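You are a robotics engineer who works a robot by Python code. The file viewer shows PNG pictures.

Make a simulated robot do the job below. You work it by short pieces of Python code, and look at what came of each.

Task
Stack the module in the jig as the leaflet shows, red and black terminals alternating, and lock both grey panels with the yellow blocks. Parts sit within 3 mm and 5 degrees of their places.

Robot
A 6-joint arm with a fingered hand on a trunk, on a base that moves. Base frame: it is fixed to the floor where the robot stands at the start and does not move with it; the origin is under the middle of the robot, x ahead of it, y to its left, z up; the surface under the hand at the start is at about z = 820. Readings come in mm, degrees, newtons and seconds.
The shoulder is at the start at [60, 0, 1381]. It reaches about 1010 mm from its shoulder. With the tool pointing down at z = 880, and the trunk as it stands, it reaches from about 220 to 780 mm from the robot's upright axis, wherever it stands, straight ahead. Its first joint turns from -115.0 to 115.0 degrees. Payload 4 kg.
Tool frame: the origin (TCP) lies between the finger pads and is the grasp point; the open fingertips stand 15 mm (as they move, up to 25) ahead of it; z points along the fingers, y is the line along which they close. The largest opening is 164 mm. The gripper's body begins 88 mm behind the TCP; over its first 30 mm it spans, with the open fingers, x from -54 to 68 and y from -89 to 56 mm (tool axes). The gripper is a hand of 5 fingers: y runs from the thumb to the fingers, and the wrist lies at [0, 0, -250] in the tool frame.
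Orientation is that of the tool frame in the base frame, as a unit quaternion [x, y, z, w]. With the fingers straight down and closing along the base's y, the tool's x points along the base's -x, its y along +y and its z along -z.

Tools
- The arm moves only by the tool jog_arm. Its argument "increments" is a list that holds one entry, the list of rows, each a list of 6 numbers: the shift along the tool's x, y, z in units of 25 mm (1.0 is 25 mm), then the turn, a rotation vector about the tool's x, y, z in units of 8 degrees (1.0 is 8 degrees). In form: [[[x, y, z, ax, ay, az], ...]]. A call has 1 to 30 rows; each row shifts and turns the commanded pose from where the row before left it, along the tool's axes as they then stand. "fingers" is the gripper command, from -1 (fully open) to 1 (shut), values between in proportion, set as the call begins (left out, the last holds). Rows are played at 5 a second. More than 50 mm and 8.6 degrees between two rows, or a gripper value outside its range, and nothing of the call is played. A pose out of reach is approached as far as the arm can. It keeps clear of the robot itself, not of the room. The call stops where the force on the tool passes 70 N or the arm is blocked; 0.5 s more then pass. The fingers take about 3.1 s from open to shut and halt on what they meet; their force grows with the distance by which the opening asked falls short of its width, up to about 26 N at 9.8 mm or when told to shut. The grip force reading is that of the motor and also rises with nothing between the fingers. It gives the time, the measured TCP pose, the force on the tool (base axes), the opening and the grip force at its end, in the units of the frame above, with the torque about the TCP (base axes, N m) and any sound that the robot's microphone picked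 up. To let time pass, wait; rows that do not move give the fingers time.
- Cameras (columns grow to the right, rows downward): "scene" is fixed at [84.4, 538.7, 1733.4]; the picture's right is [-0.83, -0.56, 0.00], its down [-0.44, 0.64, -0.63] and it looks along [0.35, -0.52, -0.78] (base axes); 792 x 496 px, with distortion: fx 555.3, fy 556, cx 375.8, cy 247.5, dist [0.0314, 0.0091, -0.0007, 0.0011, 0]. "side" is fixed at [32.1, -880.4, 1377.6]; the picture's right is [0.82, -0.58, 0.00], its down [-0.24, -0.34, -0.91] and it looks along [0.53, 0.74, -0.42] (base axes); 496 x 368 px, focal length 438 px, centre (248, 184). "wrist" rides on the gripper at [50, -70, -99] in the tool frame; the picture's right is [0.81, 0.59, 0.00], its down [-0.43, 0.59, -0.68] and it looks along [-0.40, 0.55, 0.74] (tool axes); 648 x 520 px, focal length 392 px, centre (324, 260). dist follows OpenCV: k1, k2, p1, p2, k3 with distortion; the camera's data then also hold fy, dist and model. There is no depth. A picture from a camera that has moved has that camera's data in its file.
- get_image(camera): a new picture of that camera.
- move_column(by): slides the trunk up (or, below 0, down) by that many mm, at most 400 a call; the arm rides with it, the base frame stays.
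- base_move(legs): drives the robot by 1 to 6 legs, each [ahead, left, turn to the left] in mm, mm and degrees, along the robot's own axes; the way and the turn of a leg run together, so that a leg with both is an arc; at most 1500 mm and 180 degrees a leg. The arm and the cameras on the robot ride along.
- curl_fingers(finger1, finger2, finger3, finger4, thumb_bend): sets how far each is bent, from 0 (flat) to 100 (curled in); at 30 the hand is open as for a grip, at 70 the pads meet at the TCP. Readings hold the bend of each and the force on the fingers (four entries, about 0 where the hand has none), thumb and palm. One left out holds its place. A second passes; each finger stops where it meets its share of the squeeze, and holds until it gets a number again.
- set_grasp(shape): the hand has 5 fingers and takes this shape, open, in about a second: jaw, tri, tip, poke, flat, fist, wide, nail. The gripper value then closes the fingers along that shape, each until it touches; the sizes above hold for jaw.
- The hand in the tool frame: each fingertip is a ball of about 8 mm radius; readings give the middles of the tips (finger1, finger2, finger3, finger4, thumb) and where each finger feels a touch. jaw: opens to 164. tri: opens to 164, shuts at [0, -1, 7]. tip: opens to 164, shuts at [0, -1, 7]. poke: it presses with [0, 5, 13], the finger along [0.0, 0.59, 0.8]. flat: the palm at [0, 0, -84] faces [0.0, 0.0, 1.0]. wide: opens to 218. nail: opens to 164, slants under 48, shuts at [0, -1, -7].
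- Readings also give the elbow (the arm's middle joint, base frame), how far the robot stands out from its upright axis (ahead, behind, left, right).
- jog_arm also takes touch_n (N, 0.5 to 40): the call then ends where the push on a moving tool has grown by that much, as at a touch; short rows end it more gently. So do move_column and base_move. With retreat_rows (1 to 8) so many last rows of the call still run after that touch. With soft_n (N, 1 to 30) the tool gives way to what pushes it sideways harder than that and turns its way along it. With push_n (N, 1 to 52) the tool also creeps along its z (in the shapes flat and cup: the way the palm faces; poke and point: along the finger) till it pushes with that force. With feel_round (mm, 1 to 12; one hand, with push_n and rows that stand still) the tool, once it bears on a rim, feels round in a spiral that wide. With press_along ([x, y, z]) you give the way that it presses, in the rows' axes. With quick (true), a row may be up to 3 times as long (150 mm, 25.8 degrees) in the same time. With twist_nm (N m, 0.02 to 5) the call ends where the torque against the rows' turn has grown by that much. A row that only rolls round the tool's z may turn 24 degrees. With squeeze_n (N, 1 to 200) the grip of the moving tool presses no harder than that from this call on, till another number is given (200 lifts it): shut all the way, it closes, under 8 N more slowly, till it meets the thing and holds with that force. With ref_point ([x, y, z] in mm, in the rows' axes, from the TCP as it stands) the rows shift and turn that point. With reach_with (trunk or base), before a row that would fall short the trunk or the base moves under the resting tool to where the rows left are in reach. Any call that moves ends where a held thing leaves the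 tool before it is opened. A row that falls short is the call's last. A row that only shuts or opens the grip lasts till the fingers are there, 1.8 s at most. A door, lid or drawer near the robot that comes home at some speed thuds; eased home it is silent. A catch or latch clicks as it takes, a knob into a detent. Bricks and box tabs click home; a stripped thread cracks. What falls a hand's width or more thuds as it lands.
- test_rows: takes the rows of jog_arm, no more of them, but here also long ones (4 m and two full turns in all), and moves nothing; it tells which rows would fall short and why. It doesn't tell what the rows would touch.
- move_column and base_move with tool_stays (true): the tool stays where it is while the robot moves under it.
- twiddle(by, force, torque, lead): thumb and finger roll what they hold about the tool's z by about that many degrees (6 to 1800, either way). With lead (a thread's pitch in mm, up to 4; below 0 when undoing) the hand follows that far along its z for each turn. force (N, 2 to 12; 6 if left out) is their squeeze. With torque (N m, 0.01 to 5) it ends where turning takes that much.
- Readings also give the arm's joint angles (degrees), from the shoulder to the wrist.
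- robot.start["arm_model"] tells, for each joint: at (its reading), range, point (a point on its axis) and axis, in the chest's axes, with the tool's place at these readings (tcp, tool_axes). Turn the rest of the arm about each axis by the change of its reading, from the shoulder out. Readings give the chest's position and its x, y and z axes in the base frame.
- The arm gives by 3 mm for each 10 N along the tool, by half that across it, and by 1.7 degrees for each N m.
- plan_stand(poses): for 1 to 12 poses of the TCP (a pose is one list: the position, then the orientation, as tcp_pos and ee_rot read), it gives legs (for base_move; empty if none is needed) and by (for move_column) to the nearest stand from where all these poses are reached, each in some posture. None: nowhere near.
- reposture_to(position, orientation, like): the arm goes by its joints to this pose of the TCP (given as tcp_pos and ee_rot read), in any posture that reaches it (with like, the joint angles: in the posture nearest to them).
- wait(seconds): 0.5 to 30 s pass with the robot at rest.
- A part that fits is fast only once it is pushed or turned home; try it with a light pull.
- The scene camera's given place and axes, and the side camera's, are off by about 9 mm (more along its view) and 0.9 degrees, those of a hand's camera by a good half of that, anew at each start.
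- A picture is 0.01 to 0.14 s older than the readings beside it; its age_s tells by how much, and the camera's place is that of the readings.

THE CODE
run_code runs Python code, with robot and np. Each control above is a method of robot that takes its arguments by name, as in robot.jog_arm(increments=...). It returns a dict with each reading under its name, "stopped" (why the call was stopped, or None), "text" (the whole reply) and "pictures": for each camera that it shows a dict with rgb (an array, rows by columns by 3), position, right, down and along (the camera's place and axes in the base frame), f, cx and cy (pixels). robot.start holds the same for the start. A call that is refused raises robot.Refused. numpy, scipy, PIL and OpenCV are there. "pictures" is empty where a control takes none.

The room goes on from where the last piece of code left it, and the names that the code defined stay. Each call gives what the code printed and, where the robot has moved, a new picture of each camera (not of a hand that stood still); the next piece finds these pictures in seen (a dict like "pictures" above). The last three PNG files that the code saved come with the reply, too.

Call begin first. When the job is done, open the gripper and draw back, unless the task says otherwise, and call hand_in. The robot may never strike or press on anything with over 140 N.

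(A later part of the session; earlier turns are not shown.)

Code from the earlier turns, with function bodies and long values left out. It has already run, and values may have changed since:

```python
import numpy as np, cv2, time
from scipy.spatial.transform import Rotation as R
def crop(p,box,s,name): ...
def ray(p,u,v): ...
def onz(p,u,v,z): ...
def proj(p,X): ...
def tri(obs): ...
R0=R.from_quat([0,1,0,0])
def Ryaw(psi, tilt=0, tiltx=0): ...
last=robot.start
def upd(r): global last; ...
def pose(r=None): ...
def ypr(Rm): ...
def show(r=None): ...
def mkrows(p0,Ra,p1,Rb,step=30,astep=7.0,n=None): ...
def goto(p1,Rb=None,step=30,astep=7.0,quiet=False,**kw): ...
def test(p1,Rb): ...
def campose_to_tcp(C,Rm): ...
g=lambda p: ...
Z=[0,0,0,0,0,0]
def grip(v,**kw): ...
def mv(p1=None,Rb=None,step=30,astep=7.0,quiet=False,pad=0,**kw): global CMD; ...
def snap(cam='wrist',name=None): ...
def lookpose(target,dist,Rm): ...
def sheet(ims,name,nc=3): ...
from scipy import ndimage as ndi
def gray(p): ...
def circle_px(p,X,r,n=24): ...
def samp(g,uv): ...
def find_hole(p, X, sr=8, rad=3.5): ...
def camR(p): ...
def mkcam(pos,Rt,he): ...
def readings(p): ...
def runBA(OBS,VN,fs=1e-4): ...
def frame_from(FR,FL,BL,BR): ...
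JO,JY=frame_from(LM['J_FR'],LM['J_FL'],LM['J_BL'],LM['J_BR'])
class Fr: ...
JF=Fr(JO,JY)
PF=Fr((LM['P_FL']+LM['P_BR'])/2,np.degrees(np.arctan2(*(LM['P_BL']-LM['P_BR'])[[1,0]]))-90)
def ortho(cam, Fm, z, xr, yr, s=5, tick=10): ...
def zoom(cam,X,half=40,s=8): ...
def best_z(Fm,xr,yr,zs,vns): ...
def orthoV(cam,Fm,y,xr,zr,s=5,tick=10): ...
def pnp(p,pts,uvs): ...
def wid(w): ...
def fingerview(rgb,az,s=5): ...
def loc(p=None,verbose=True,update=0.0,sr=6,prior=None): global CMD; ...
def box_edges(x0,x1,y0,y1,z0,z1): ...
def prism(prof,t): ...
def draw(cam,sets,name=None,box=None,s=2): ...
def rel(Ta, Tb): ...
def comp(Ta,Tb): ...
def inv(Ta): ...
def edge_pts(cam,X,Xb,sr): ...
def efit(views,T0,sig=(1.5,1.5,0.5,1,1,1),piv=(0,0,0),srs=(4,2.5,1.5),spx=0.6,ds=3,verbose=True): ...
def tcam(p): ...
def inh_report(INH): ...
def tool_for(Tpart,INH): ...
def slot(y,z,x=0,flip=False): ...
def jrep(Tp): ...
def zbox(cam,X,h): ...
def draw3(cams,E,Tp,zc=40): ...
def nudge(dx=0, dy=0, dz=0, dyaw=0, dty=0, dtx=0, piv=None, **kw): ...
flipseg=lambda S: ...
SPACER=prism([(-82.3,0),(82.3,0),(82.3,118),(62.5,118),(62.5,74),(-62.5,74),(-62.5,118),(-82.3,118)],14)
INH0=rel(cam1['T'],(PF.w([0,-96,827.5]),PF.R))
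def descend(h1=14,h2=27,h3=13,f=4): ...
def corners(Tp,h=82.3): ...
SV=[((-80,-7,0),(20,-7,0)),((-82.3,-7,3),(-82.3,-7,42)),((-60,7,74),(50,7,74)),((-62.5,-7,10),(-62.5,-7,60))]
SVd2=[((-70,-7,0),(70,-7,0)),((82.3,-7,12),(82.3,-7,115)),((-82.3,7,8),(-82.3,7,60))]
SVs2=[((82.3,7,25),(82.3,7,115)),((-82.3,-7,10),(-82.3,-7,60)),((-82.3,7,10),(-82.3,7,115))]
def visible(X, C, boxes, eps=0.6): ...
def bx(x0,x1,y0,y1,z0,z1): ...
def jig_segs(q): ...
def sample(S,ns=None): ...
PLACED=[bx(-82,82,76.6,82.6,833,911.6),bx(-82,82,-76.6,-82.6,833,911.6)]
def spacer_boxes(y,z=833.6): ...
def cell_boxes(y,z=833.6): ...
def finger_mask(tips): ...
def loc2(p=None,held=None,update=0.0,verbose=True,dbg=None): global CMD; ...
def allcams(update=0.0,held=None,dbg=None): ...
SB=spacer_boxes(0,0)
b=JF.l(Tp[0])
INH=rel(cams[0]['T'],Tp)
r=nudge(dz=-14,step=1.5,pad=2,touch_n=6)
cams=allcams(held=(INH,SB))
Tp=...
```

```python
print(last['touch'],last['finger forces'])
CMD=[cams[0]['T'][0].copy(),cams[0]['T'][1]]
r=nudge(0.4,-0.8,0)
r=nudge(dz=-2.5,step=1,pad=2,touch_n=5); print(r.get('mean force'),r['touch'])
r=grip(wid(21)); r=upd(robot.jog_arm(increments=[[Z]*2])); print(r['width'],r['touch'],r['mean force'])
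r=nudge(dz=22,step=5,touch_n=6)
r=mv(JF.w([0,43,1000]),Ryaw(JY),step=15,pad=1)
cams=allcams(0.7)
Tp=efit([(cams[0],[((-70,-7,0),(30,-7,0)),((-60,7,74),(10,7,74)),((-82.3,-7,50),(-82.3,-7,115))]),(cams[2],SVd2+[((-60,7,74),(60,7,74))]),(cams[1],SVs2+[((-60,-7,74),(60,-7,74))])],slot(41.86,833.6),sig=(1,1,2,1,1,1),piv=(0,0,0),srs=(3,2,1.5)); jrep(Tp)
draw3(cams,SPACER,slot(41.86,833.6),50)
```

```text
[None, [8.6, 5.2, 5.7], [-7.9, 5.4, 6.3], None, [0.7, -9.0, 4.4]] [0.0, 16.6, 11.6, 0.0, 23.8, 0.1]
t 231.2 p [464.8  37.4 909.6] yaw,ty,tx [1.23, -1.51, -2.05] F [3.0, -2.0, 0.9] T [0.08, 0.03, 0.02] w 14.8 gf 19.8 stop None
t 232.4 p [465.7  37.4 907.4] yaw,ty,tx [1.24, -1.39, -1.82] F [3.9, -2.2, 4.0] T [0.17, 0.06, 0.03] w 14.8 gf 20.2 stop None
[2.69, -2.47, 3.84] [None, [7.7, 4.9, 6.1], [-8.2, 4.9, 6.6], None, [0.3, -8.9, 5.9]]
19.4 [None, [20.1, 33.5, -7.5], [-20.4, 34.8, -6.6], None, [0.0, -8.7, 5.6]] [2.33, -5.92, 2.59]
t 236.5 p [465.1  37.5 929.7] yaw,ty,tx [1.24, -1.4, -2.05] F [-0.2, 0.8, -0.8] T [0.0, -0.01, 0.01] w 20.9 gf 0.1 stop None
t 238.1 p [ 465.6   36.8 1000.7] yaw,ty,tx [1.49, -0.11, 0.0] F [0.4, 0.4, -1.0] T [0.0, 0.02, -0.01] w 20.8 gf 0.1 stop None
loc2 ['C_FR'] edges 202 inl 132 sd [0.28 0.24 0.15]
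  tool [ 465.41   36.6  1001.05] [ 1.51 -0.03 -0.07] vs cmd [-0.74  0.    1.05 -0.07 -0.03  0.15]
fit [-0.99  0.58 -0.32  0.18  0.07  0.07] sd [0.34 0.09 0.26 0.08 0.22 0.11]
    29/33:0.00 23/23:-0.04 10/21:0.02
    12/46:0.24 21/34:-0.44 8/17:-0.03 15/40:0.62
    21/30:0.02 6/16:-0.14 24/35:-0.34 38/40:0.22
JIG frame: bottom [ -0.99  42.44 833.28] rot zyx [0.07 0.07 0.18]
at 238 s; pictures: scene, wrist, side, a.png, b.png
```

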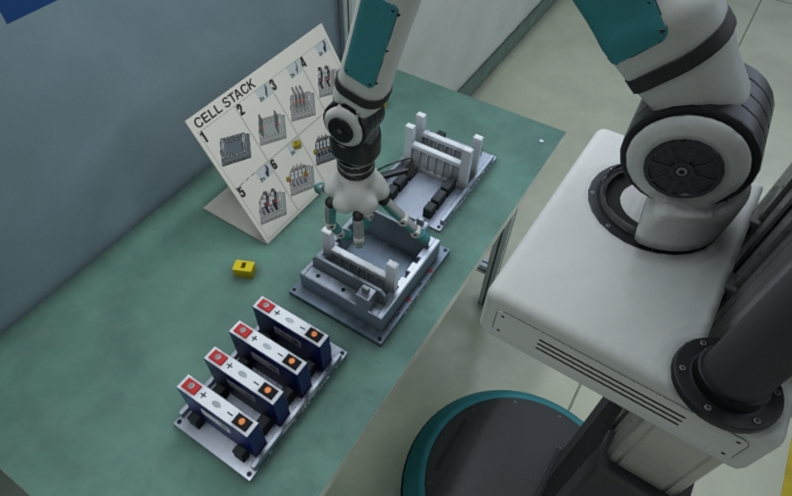

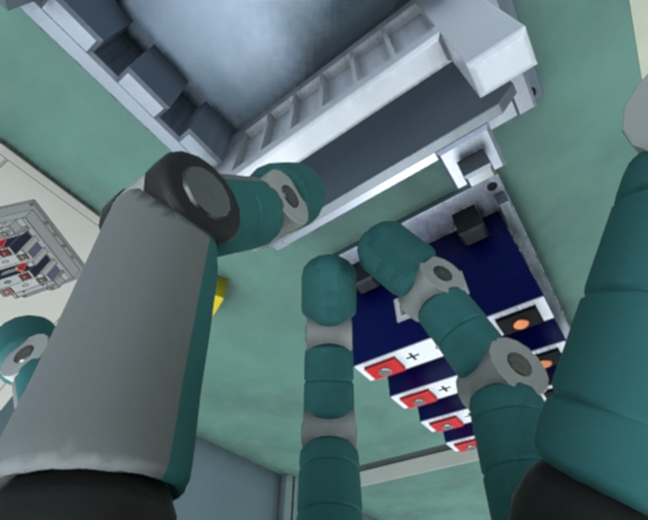

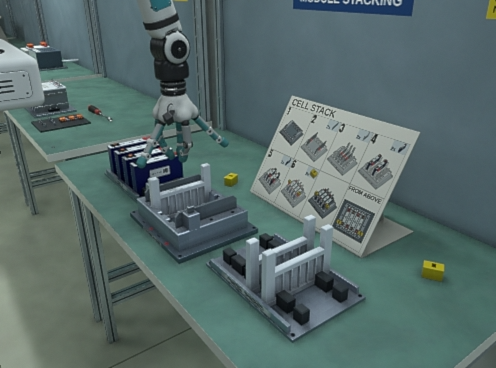

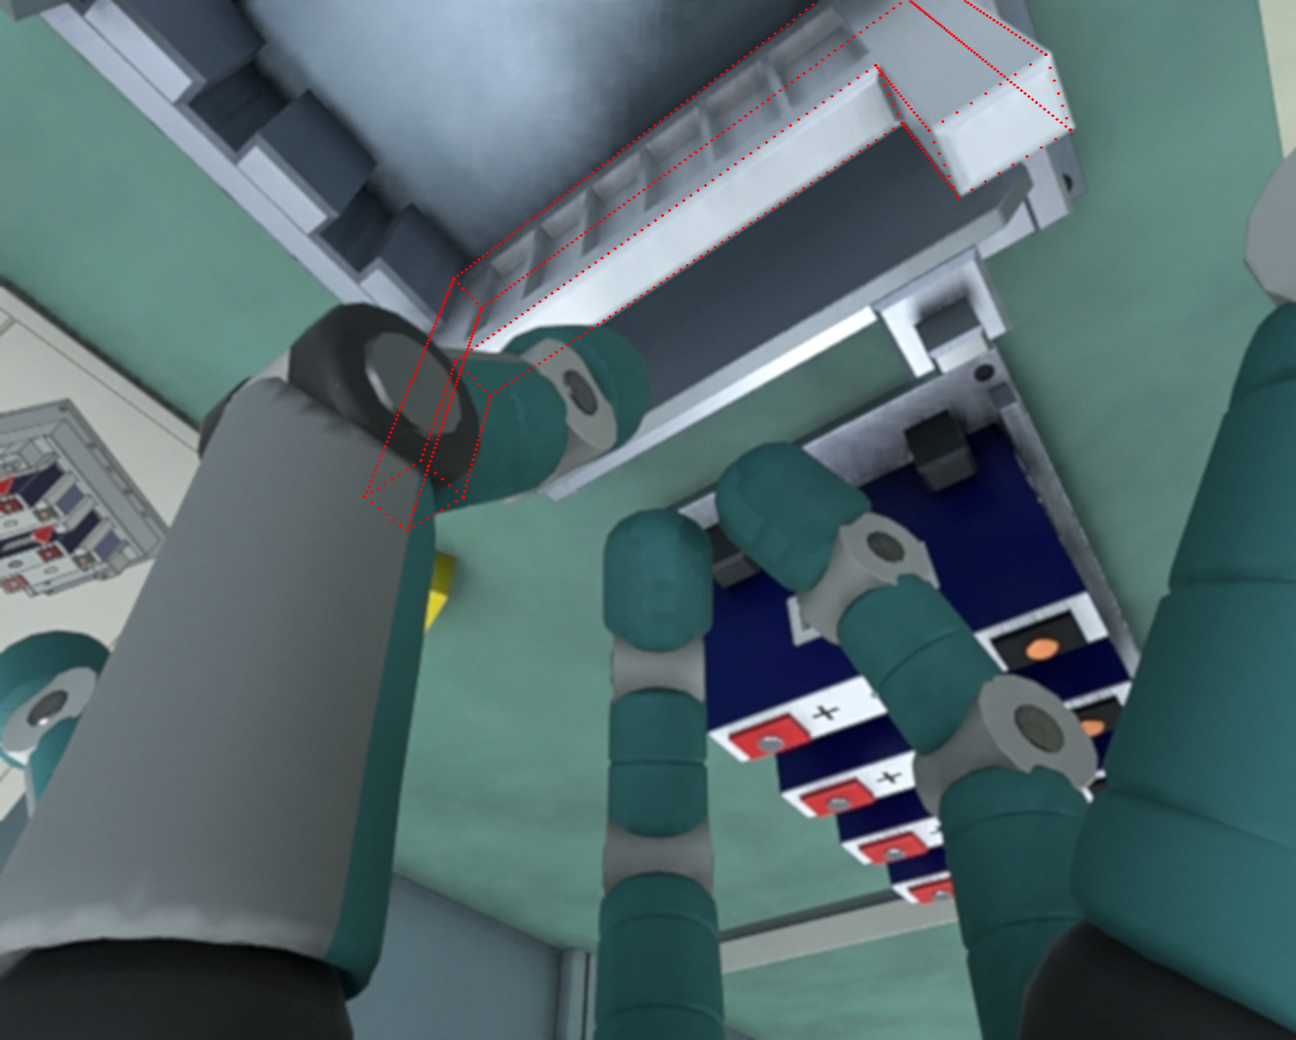

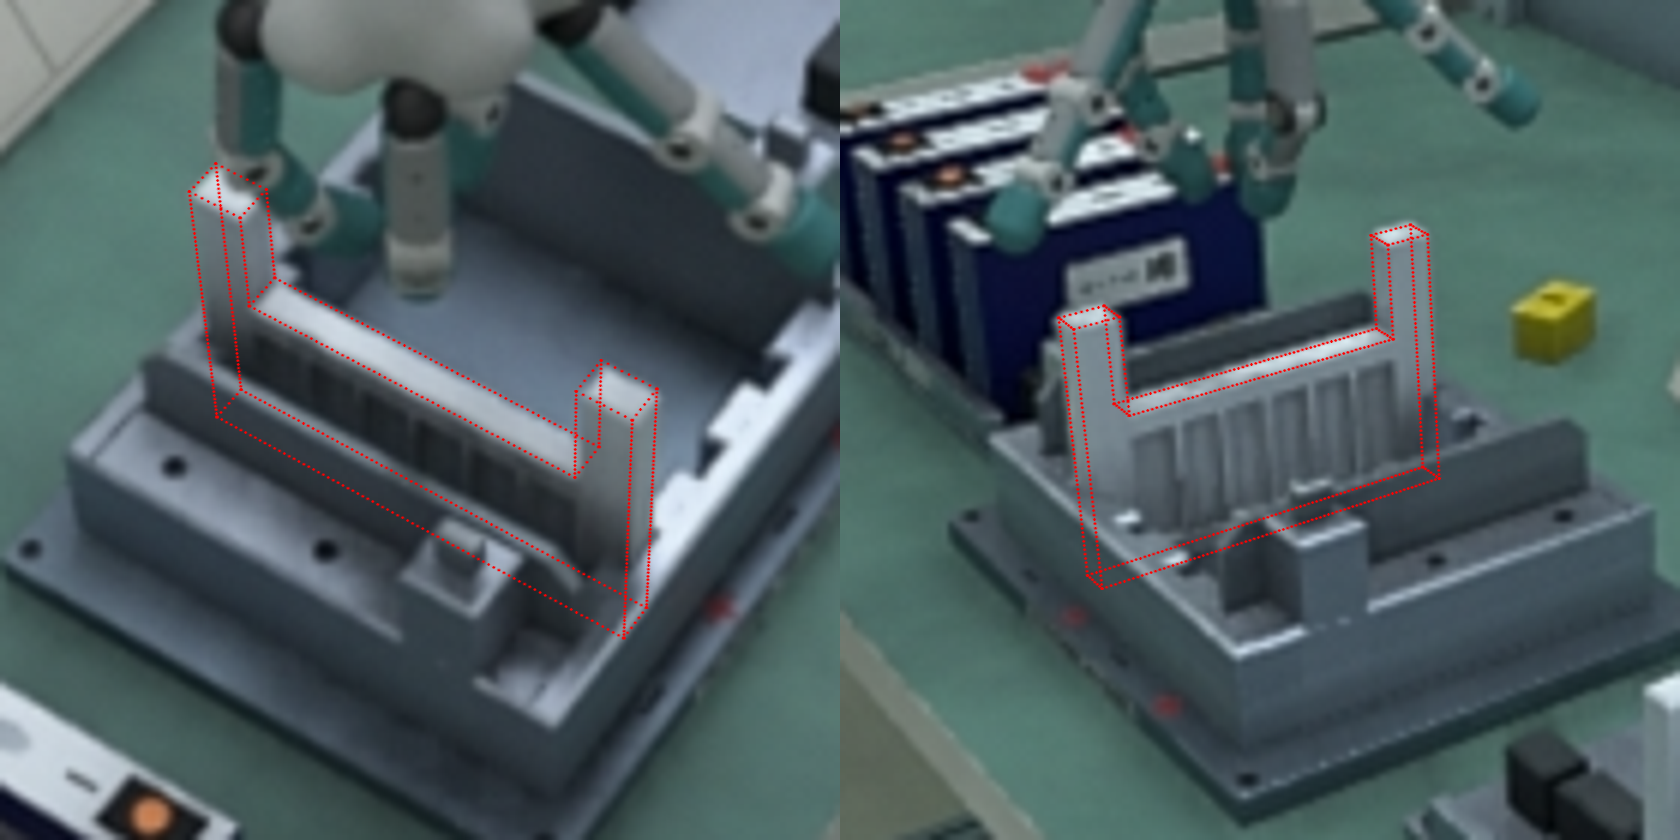

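```python
PLACED+=spacer_boxes(41.86)
def pick_spacer(y):
    global INH,INH0
    r=mv([CMD[0][0],CMD[0][1],1045],quiet=True)
    gS=PF.w([0,y+1.9,902.5])
    r=grip(wid(31))
    r=mv(gS+[0,0,140],Ryaw(PF.yaw),pad=1); cam=loc2(update=0.7)
    r=mv(gS+[0,0,60],Ryaw(PF.yaw),pad=1); cam=loc2(update=0.5)
    r=mv(gS,step=8,pad=1,touch_n=5)
    assert not r['stopped']
    r=grip(1.0,squeeze_n=22); r=upd(robot.jog_arm(increments=[[Z]*3])); print(r['width'],r['finger forces'],r['fingertips'])
    cam1=loc2()
    INH0=rel(cam1['T'],(PF.w([0,y,827.5]),PF.R)); inh_report(INH0)
    r=mv(gS+[0,0,40],step=6,touch_n=8); assert not r['stopped']
    r=mv(gS+[0,0,150],step=20,pad=3); print(r['mean force'],r['width'],r['finger forces'])
    p=snap('wrist')
    INH=efit([(tcam(p),SV)],(INH0[0]+[0,-1,-1],INH0[1]),sig=(1,1.5,0.5,1.5,0.6,1),piv=(0,0,68),srs=(6,4,2.5,1.5)); inh_report(INH)
    return p
def measure(segs,boxes,piv,sig=(1,1,0.7,1,1,1),update=0.0,verbose=False,srs=(4,3,2,1.5)):
    global INH,cams,Tp
    cams=allcams(update,held=(INH,boxes))
    Tp=efit([(c,s) for c,s in zip(cams,segs) if s],comp(cams[0]['T'],INH),sig=sig,piv=piv,srs=srs,verbose=verbose); jrep(Tp)
    INH=rel(cams[0]['T'],Tp)
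    return Tp
def servo(Tgoal,segs,boxes,piv,n=4,tol=0.4,atol=0.25,h=82):
    for i in range(n):
        Tp=measure(segs,boxes,piv)
        d=JF.R.inv().apply(Tgoal[0]-Tp[0]); a=(JF.R.inv()*Tgoal[1]*Tp[1].inv()*JF.R).as_euler('zyx',degrees=True)
        if abs(d[0])<tol and abs(d[1])<tol and abs(a[0])<atol and abs(a[1])<0.5 and abs(a[2])<0.8: return True
        if i==n-1: return False
        g=1.0 if i==0 else 0.8
        nudge(g*d[0],g*d[1],d[2]+4,g*a[0],g*a[1],g*a[2]*0.7,piv=Tp[0],quiet=True)
        r=nudge(dz=-4,step=2,pad=2,touch_n=4,quiet=True)
        if r['stopped']: print(r['stopped']); return False
p=pick_spacer(-48)
tp=tool_for(slot(0,975),INH); r=mv(*tp,step=25,pad=2)
cam=loc2(update=0.7,held=(INH,SB))
tp=tool_for(slot(0,881),INH); r=mv(*tp,step=12,pad=3)
SSEG=(SV,SVs2,SVd2)
ok=servo(slot(0,880.5),SSEG,SB,(0,0,68)); print(ok)
draw3(cams,SPACER,Tp,50)
```

```text
t 243.3 p [ 505.3 -365.2 1040.5] yaw,ty,tx [1.49, 0.0, 0.11] F [0.6, 0.2, 0.0] T [0.02, 0.0, -0.04] w 31.6 gf 0.0 stop None
loc2 ['J_FR', 'H_R1', 'P_BL', 'P_BR'] edges 69 inl 19 sd [0.32 0.33 0.26]
  tool [ 504.85 -364.75 1040.75] [1.44 0.03 0.02] vs cmd [-0.79  1.51 -1.75  0.02  0.03  0.1 ]
t 244.5 p [ 506.  -365.7  962.3] yaw,ty,tx [1.49, -0.11, 0.12] F [0.3, 0.3, 0.5] T [0.02, 0.0, 0.02] w 31.6 gf 0.0 stop None
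loc2 ['J_BR', 'P_BL', 'P_BR'] edges 76 inl 37 sd [0.29 0.27 0.3 ]
  tool [ 505.78 -365.28  962.78] [1.46 0.02 0.11] vs cmd [0.15 0.98 0.28 0.11 0.02 0.11]
t 247.3 p [ 506.1 -366.8  902.2] yaw,ty,tx [1.49, -0.11, 0.23] F [0.1, -0.1, 0.1] T [0.0, -0.02, 0.0] w 31.6 gf 0.0 stop None
14.7 [0.1, 11.2, 11.5, 0.0, 20.9, 0.1] [[94.1, -29.8, 2.8], [7.0, 10.5, 5.5], [-6.7, 10.6, 5.0], [-94.8, -30.5, 3.3], [-0.9, -13.4, 5.7]]
loc2 ['J_BR', 'P_BL', 'P_BR'] edges 30 inl 21 sd [0.26 0.21 0.3 ]
  tool [ 506.5  -366.    902.58] [ 1.53 -0.15  0.14] vs cmd [ 0.86  0.26  0.08  0.09 -0.16  0.13]
in hand: bottom [ 1.08 -2.31 75.07] top [ 0.89 -2.15  5.08] rot(zyx) [-0.18  0.15 -0.14]
t 251.7 p [ 508.1 -366.7  942.2] yaw,ty,tx [1.49, -0.23, 0.12] F [-0.5, -0.1, 0.4] T [-0.01, 0.02, 0.01] w 14.8 gf 21.4 stop None
t 253.6 p [ 505.8 -367.1 1051. ] yaw,ty,tx [1.49, -0.23, 0.12] F [0.2, -0.1, -1.2] T [0.01, -0.02, -0.02] w 14.9 gf 22.1 stop None
[-0.36, 0.02, -0.68] 14.9 [0.0, 12.0, 12.4, 0.0, 23.6, 0.1]
fit [-0.09  0.61  0.33  1.41  0.4   0.34] sd [0.11 0.3  0.37 0.14 0.12 0.09]
    33/33:0.05 13/13:0.12 28/36:0.03 15/16:-0.19
in hand: bottom [ 1.64 -1.03 73.72] top [ 0.96 -2.58  3.74] rot(zyx) [0.15 0.56 1.27]
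t 257.9 p [ 469.8   -6.2 1047.5] yaw,ty,tx [0.91, -0.81, -1.25] F [0.5, -0.1, -0.7] T [-0.04, 0.0, 0.06] w 13.6 gf 22.2 stop None
loc2 ['C_FR'] edges 130 inl 92 sd [0.35 0.3  0.27]
  tool [ 469.38   -5.17 1047.73] [ 0.94 -0.72 -1.29] vs cmd [ 1.34 -1.46 -0.97 -0.03 -0.15 -0.25]
t 260.2 p [468.5  -4.8 953.9] yaw,ty,tx [1.02, -0.7, -1.25] F [-0.7, -0.2, -0.8] T [0.03, 0.02, 0.01] w 13.9 gf 21.7 stop None
loc2 ['J_BR', 'H_R2', 'C_BR'] edges 93 inl 72 sd [0.17 0.15 0.19]
  tool [468.37  -3.08 954.73] [ 0.89 -0.73 -1.37] vs cmd [ 0.34  0.62  0.04 -0.11 -0.15 -0.3 ]
JIG frame: bottom [  0.58   0.99 881.18] rot zyx [-0.73  0.07  0.86]
loc2 ['H_R2', 'C_BR'] edges 96 inl 69 sd [0.19 0.16 0.2 ]
  tool [468.24  -3.32 954.32] [ 1.91 -0.94 -1.77] vs cmd [ 0.91  0.61  0.33  0.08 -0.25 -0.01]
JIG frame: bottom [  0.7    0.2  880.86] rot zyx [ 0.4  -0.07  0.45]
loc2 ['J_BR', 'H_R2', 'C_BR'] edges 101 inl 74 sd [0.16 0.14 0.17]
  tool [467.18  -3.02 954.15] [ 1.9  -0.49 -2.13] vs cmd [ 0.32  0.76  0.53 -0.02  0.15  0.29]
JIG frame: bottom [ -0.92   0.01 880.86] rot zyx [0.35 0.38 0.16]
loc2 ['J_BR', 'H_R2', 'C_BR'] edges 97 inl 70 sd [0.16 0.14 0.18]
  tool [468.26  -3.1  953.34] [ 1.4  -1.06 -2.31] vs cmd [ 1.04  0.57  0.07 -0.11 -0.13  0.09]
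JIG frame: bottom [ -0.71   2.46 879.72] rot zyx [1.23 1.16 1.55]
False
at 265 s; pictures: scene, wrist, side, a.png, b.png
```

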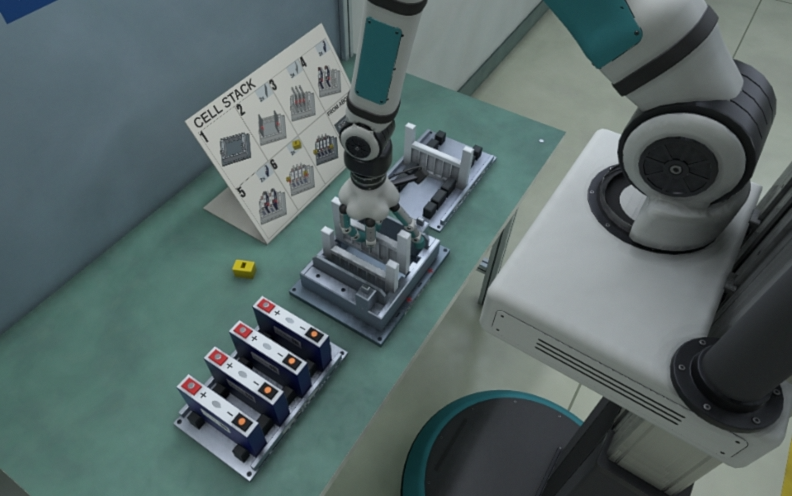

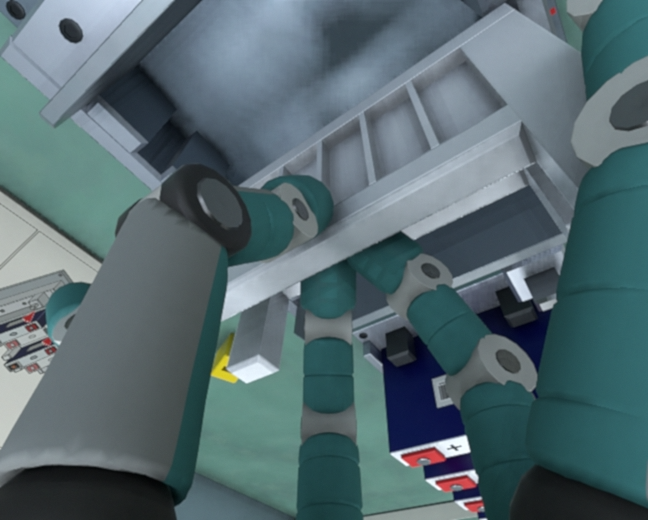

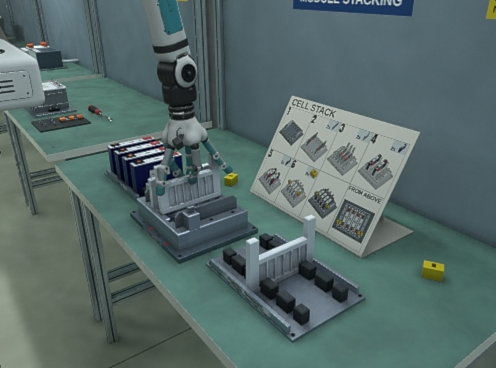

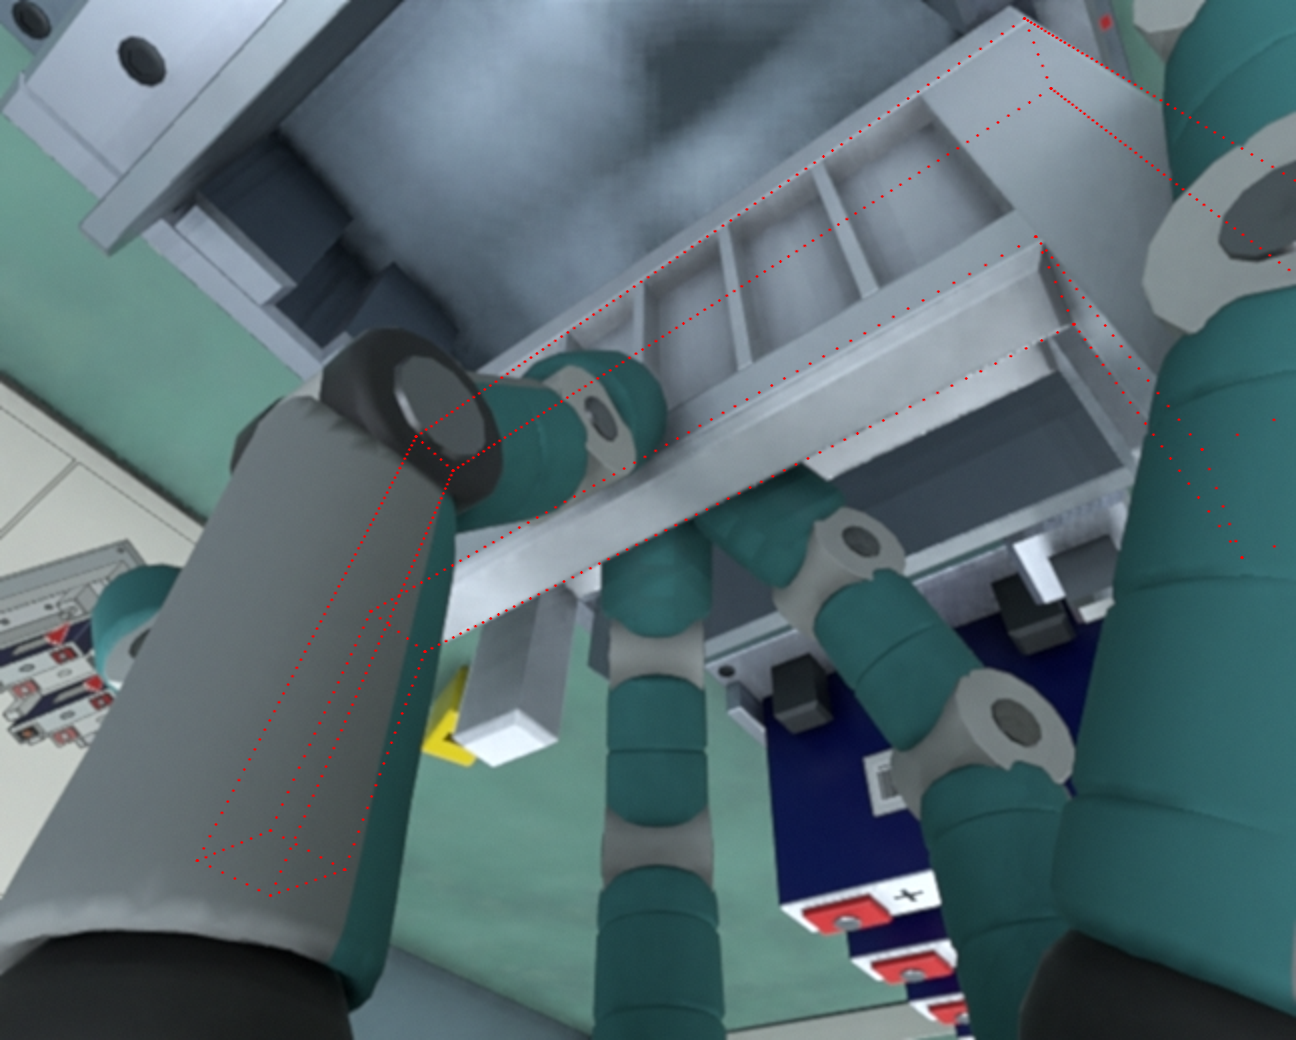

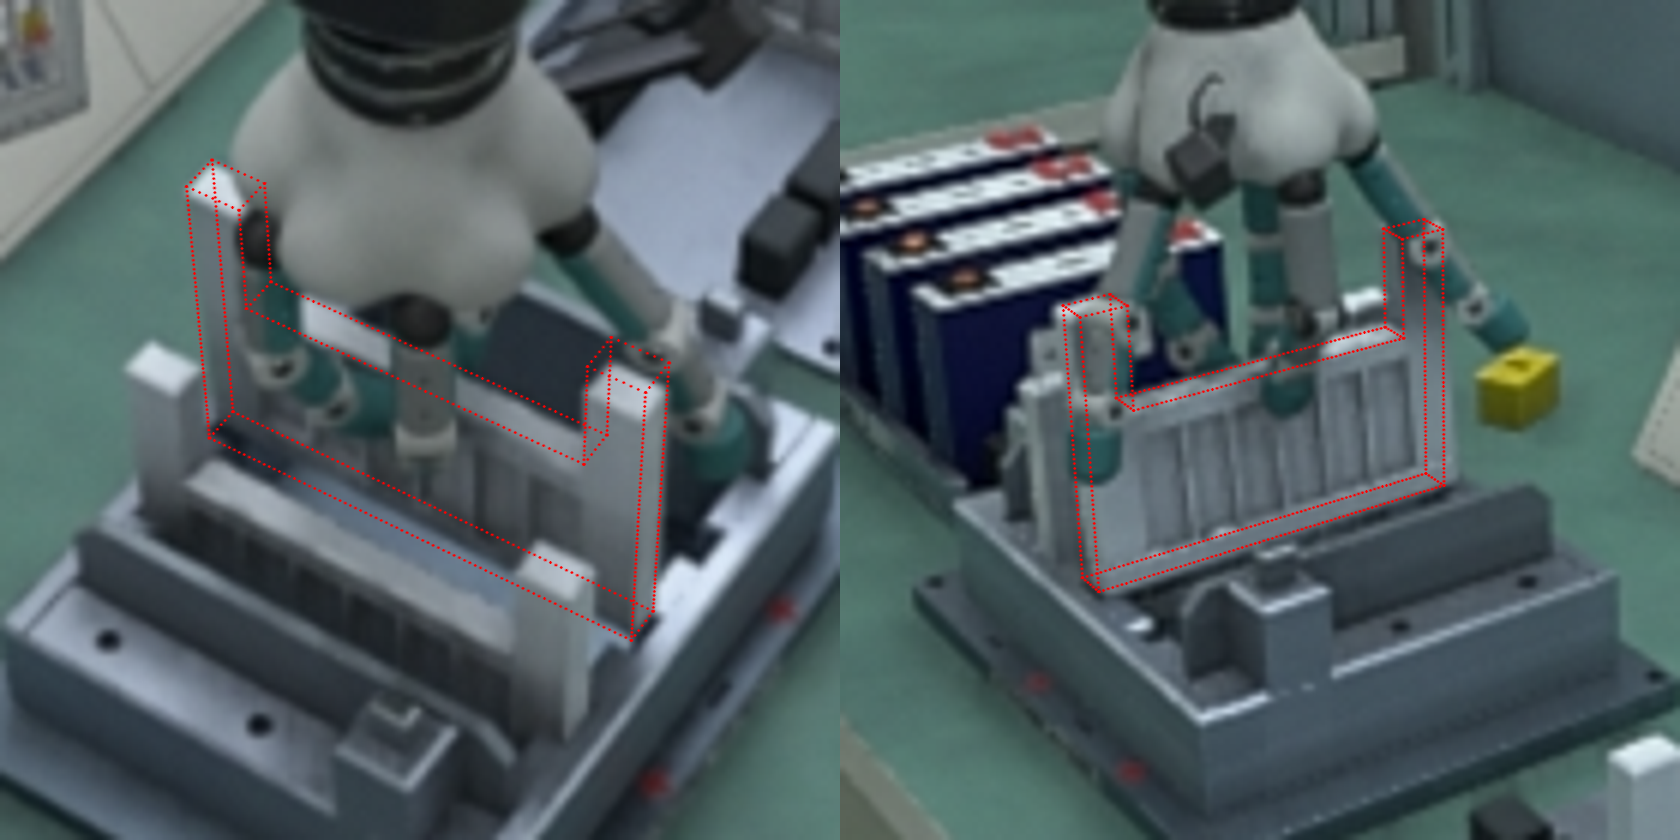

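```python
import inspect
def edge_pts(cam,X,Xb,sr):
    uv=proj(cam,X); t=proj(cam,Xb)-uv; t/=np.linalg.norm(t,axis=1,keepdims=True); n=np.stack([-t[:,1],t[:,0]],1)
    ss=np.arange(-sr-1,sr+1.01,0.25)
    img=cam['rgb'].astype(np.float32)
    pr=0
    for k in(-1.5,-0.5,0.5,1.5):
        P=uv[:,None]+n[:,None]*ss[None,:,None]+k*t[:,None]
        pr=pr+np.stack([samp(img[...,c],P) for c in range(3)],-1)/4
    g=np.linalg.norm(ndi.gaussian_filter1d(pr,2,axis=1,order=1),axis=2)*4
    ismax=np.zeros_like(g,bool); ismax[:,4:-4]=(g[:,4:-4]>=g[:,3:-5])&(g[:,4:-4]>g[:,5:-3])
    sc=np.where(ismax,np.minimum(g,70)*np.exp(-0.5*(ss/sr)**2),0)
    i=sc.argmax(1); k=np.arange(len(i)); i=np.clip(i,1,len(ss)-2)
    a,b,c=g[k,i-1],g[k,i],g[k,i+1]
    d=ss[i]+0.25*np.clip(0.5*(a-c)/(a-2*b+c-1e-9),-1,1)
    ok=(sc[k,i]>3)&(uv[:,0]>3)&(uv[:,1]>3)&(uv[:,0]<cam['rgb'].shape[1]-3)&(uv[:,1]<cam['rgb'].shape[0]-3)
    return uv+n*d[:,None],n,ok
INH=(np.array([1.64,-1.03,73.72]),R0.inv()*R.from_euler('zyx',[0.15,0.56,1.27],degrees=True))
Tp=measure(SSEG,SB,(0,0,68),verbose=True); inh_report(INH); corners(Tp)
draw3(cams,SPACER,Tp,50)
```

```text
loc2 ['J_BR', 'H_R2', 'C_BR'] edges 95 inl 69 sd [0.16 0.14 0.18]
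  tool [468.25  -3.1  953.34] [ 1.4  -1.06 -2.31] vs cmd [ 1.03  0.57  0.07 -0.11 -0.13  0.09]
fit [ 0.21 -0.12  0.26 -0.85  0.17  0.19] sd [0.09 0.19 0.24 0.11 0.1  0.08]
    31/33:0.04 12/13:0.07 30/36:0.01 16/16:-0.05
    25/30:0.01 14/16:-0.55 29/35:-0.22
    42/46:-0.01 22/34:-0.40 12/17:0.12
JIG frame: bottom [  0.82  -1.9  879.99] rot zyx [ 0.4  -0.28 -1.91]
in hand: bottom [ 1.63 -2.17 73.48] top [ 0.74 -2.68  3.49] rot(zyx) [0.35 0.73 0.42]
   corner [-81.48  -2.49 879.61]
   corner [ 83.12  -1.3  880.37]
at 265 s; pictures: a.png, b.png
```

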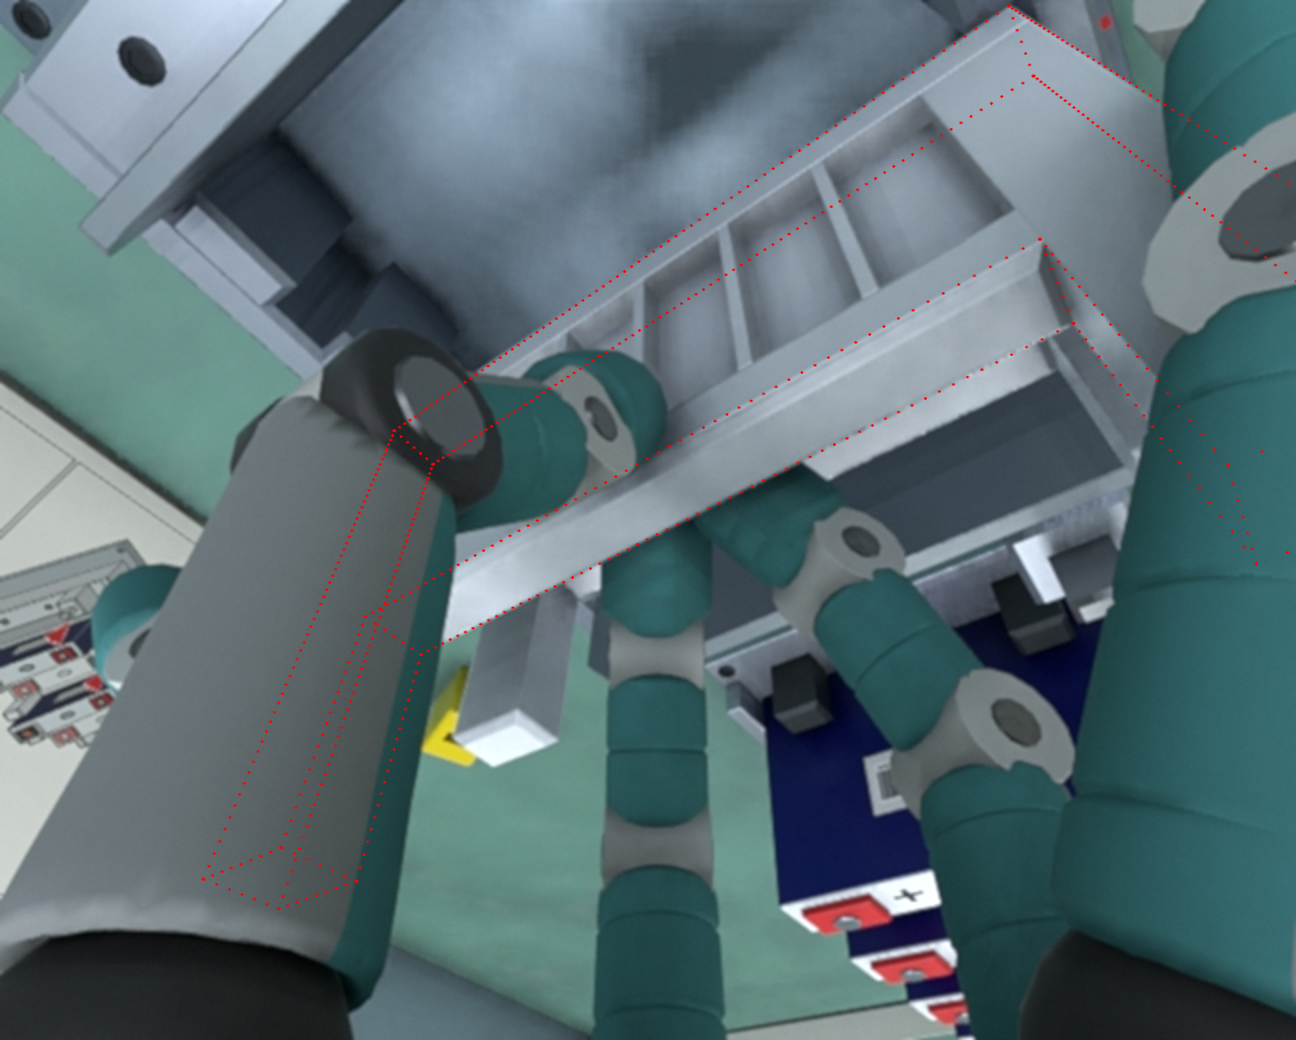

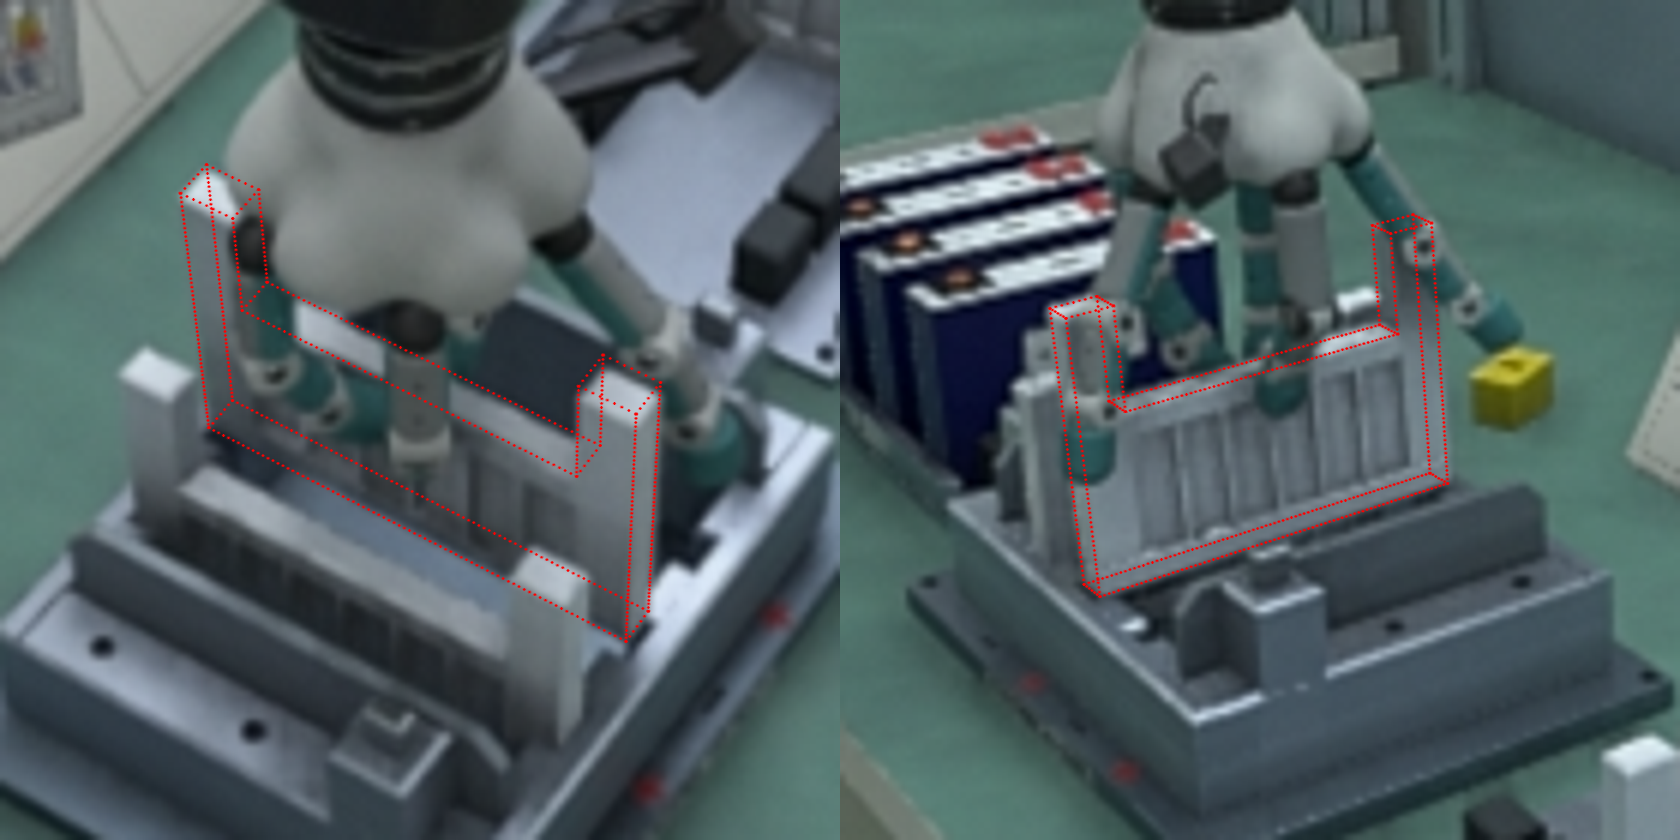

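```python
ok=servo(slot(0,880),SSEG,SB,(0,0,68),n=4,tol=0.5,atol=0.35); print(ok); corners(Tp)
if ok:
    r=descend(12,27,12,f=5)
    Tp=measure(SSEG,SB,(0,0,68),sig=(1,1,1,1,2,1),srs=(6,4,3,2,1.5)); corners(Tp)
```

```text
loc2 ['J_BR', 'H_R2', 'C_BR'] edges 93 inl 67 sd [0.16 0.14 0.19]
  tool [468.26  -3.11 953.33] [ 1.4  -1.06 -2.31] vs cmd [ 1.04  0.56  0.07 -0.11 -0.13  0.09]
JIG frame: bottom [  0.85  -1.95 880.07] rot zyx [ 0.38 -0.29 -1.9 ]
loc2 ['H_R2', 'C_BR'] edges 92 inl 64 sd [0.19 0.16 0.21]
  tool [467.69  -2.91 953.43] [ 1.06 -0.65 -1.  ] vs cmd [ 0.93  0.52  0.15 -0.12 -0.05  0.12]
JIG frame: bottom [ -0.2   -0.19 880.25] rot zyx [ 0.05  0.09 -0.64]
True
   corner [-82.5   -0.26 880.38]
   corner [ 82.1   -0.12 880.12]
t 268.4 p [465.5  -2.2 943.9] yaw,ty,tx [1.14, -0.81, -0.91] F [0.6, 0.8, -0.3] T [0.0, -0.01, 0.03] w 14.4 gf 21.6 stop stopped in row 7: the force on the tool changed by as much as was asked; the commanded pose now lies on the row's line, as far along as the tool got
None
loc2 ['H_R2', 'C_BR'] edges 84 inl 59 sd [0.2  0.16 0.22]
  tool [466.02  -2.61 944.46] [ 1.13 -0.8  -0.97] vs cmd [ 0.52 -0.41  0.56 -0.06  0.01 -0.01]
JIG frame: bottom [ -0.95  -0.05 871.27] rot zyx [ 0.34 -0.64 -0.67]
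   corner [-83.24  -0.56 870.36]
   corner [ 81.35   0.45 872.18]
at 268 s; pictures: scene, wrist, side
```

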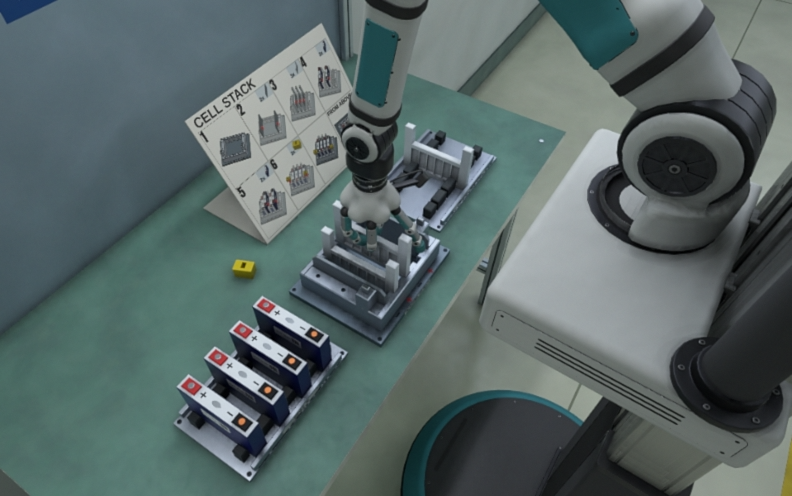

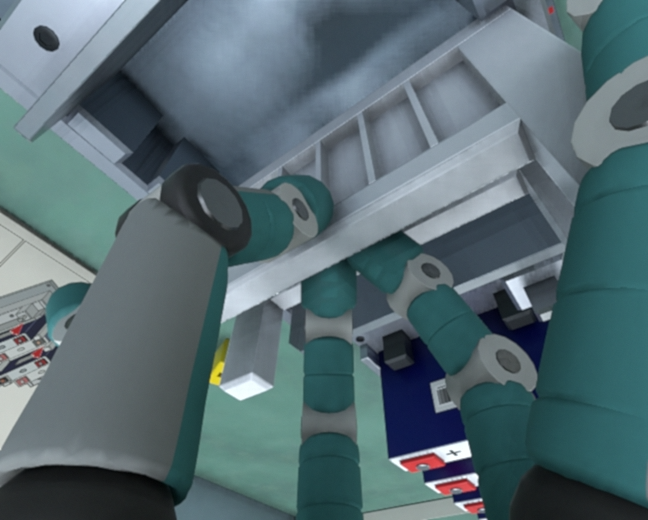

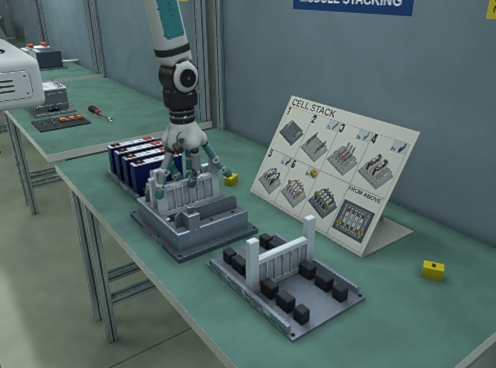

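```python
def rebase(): 
    global CMD
    CMD=[cams[0]['T'][0].copy(),cams[0]['T'][1]]
def slide_down(zfloor,f=5,step=2,maxn=8,chunk=12):
    # lower in short stretches, easing off side forces between them
    for i in range(maxn):
        left=CMD[0][2]-zfloor
        r=nudge(dz=-min(chunk,left+3),step=step if left>chunk else 1.5,pad=3,touch_n=f,quiet=True)
        if r['stopped']: r2=upd(robot.jog_arm(increments=[[Z]*3]))
        else: r2=r
        Fm=JF.R.inv().apply(r2['mean force']); print('z',r2['tcp_pos'][2],'F',Fm,'stop' if r['stopped'] else '')
        if r2['tcp_pos'][2]<zfloor+2.0 and (r['stopped'] or left<chunk-3): break
        d=np.clip(Fm[:2]*0.35,-1,1)*(abs(Fm[:2])>0.6)
        if d.any(): nudge(d[0],d[1],0,quiet=True)
    return r
rebase()
r=nudge(0.9,0,0,dyaw=-0.2,dtx=0.3,piv=Tp[0])
r=slide_down(833.6+73.8)
Tp=measure(SSEG,SB,(0,0,68),sig=(1,1,1,1,2,1),srs=(6,4,3,2,1.5)); corners(Tp)
```

```text
t 268.7 p [466.   -2.7 944.1] yaw,ty,tx [1.02, -0.81, -0.91] F [0.6, 0.4, -0.8] T [0.01, 0.0, 0.03] w 14.4 gf 22.2 stop None
z 932.8 F [ 0.39  0.43 -1.02] 
z 920.2 F [-0.18  0.28 -0.88] 
z 908.5 F [-0.3  -0.19 -0.4 ] 
z 906.6 F [0.34 0.22 0.16] stop
loc2 [] edges 51 inl 36 sd [0.39 0.19 0.36]
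  tool [467.41  -3.55 907.32] [ 1.17 -0.67 -0.93] vs cmd [ 0.81 -0.45  0.82 -0.02 -0.09  0.03]
JIG frame: bottom [ -0.69  -0.14 834.1 ] rot zyx [ 0.14  0.19 -0.11]
   corner [-82.99  -0.34 834.38]
   corner [ 81.61   0.07 833.83]
at 277 s; pictures: scene, wrist, side
```

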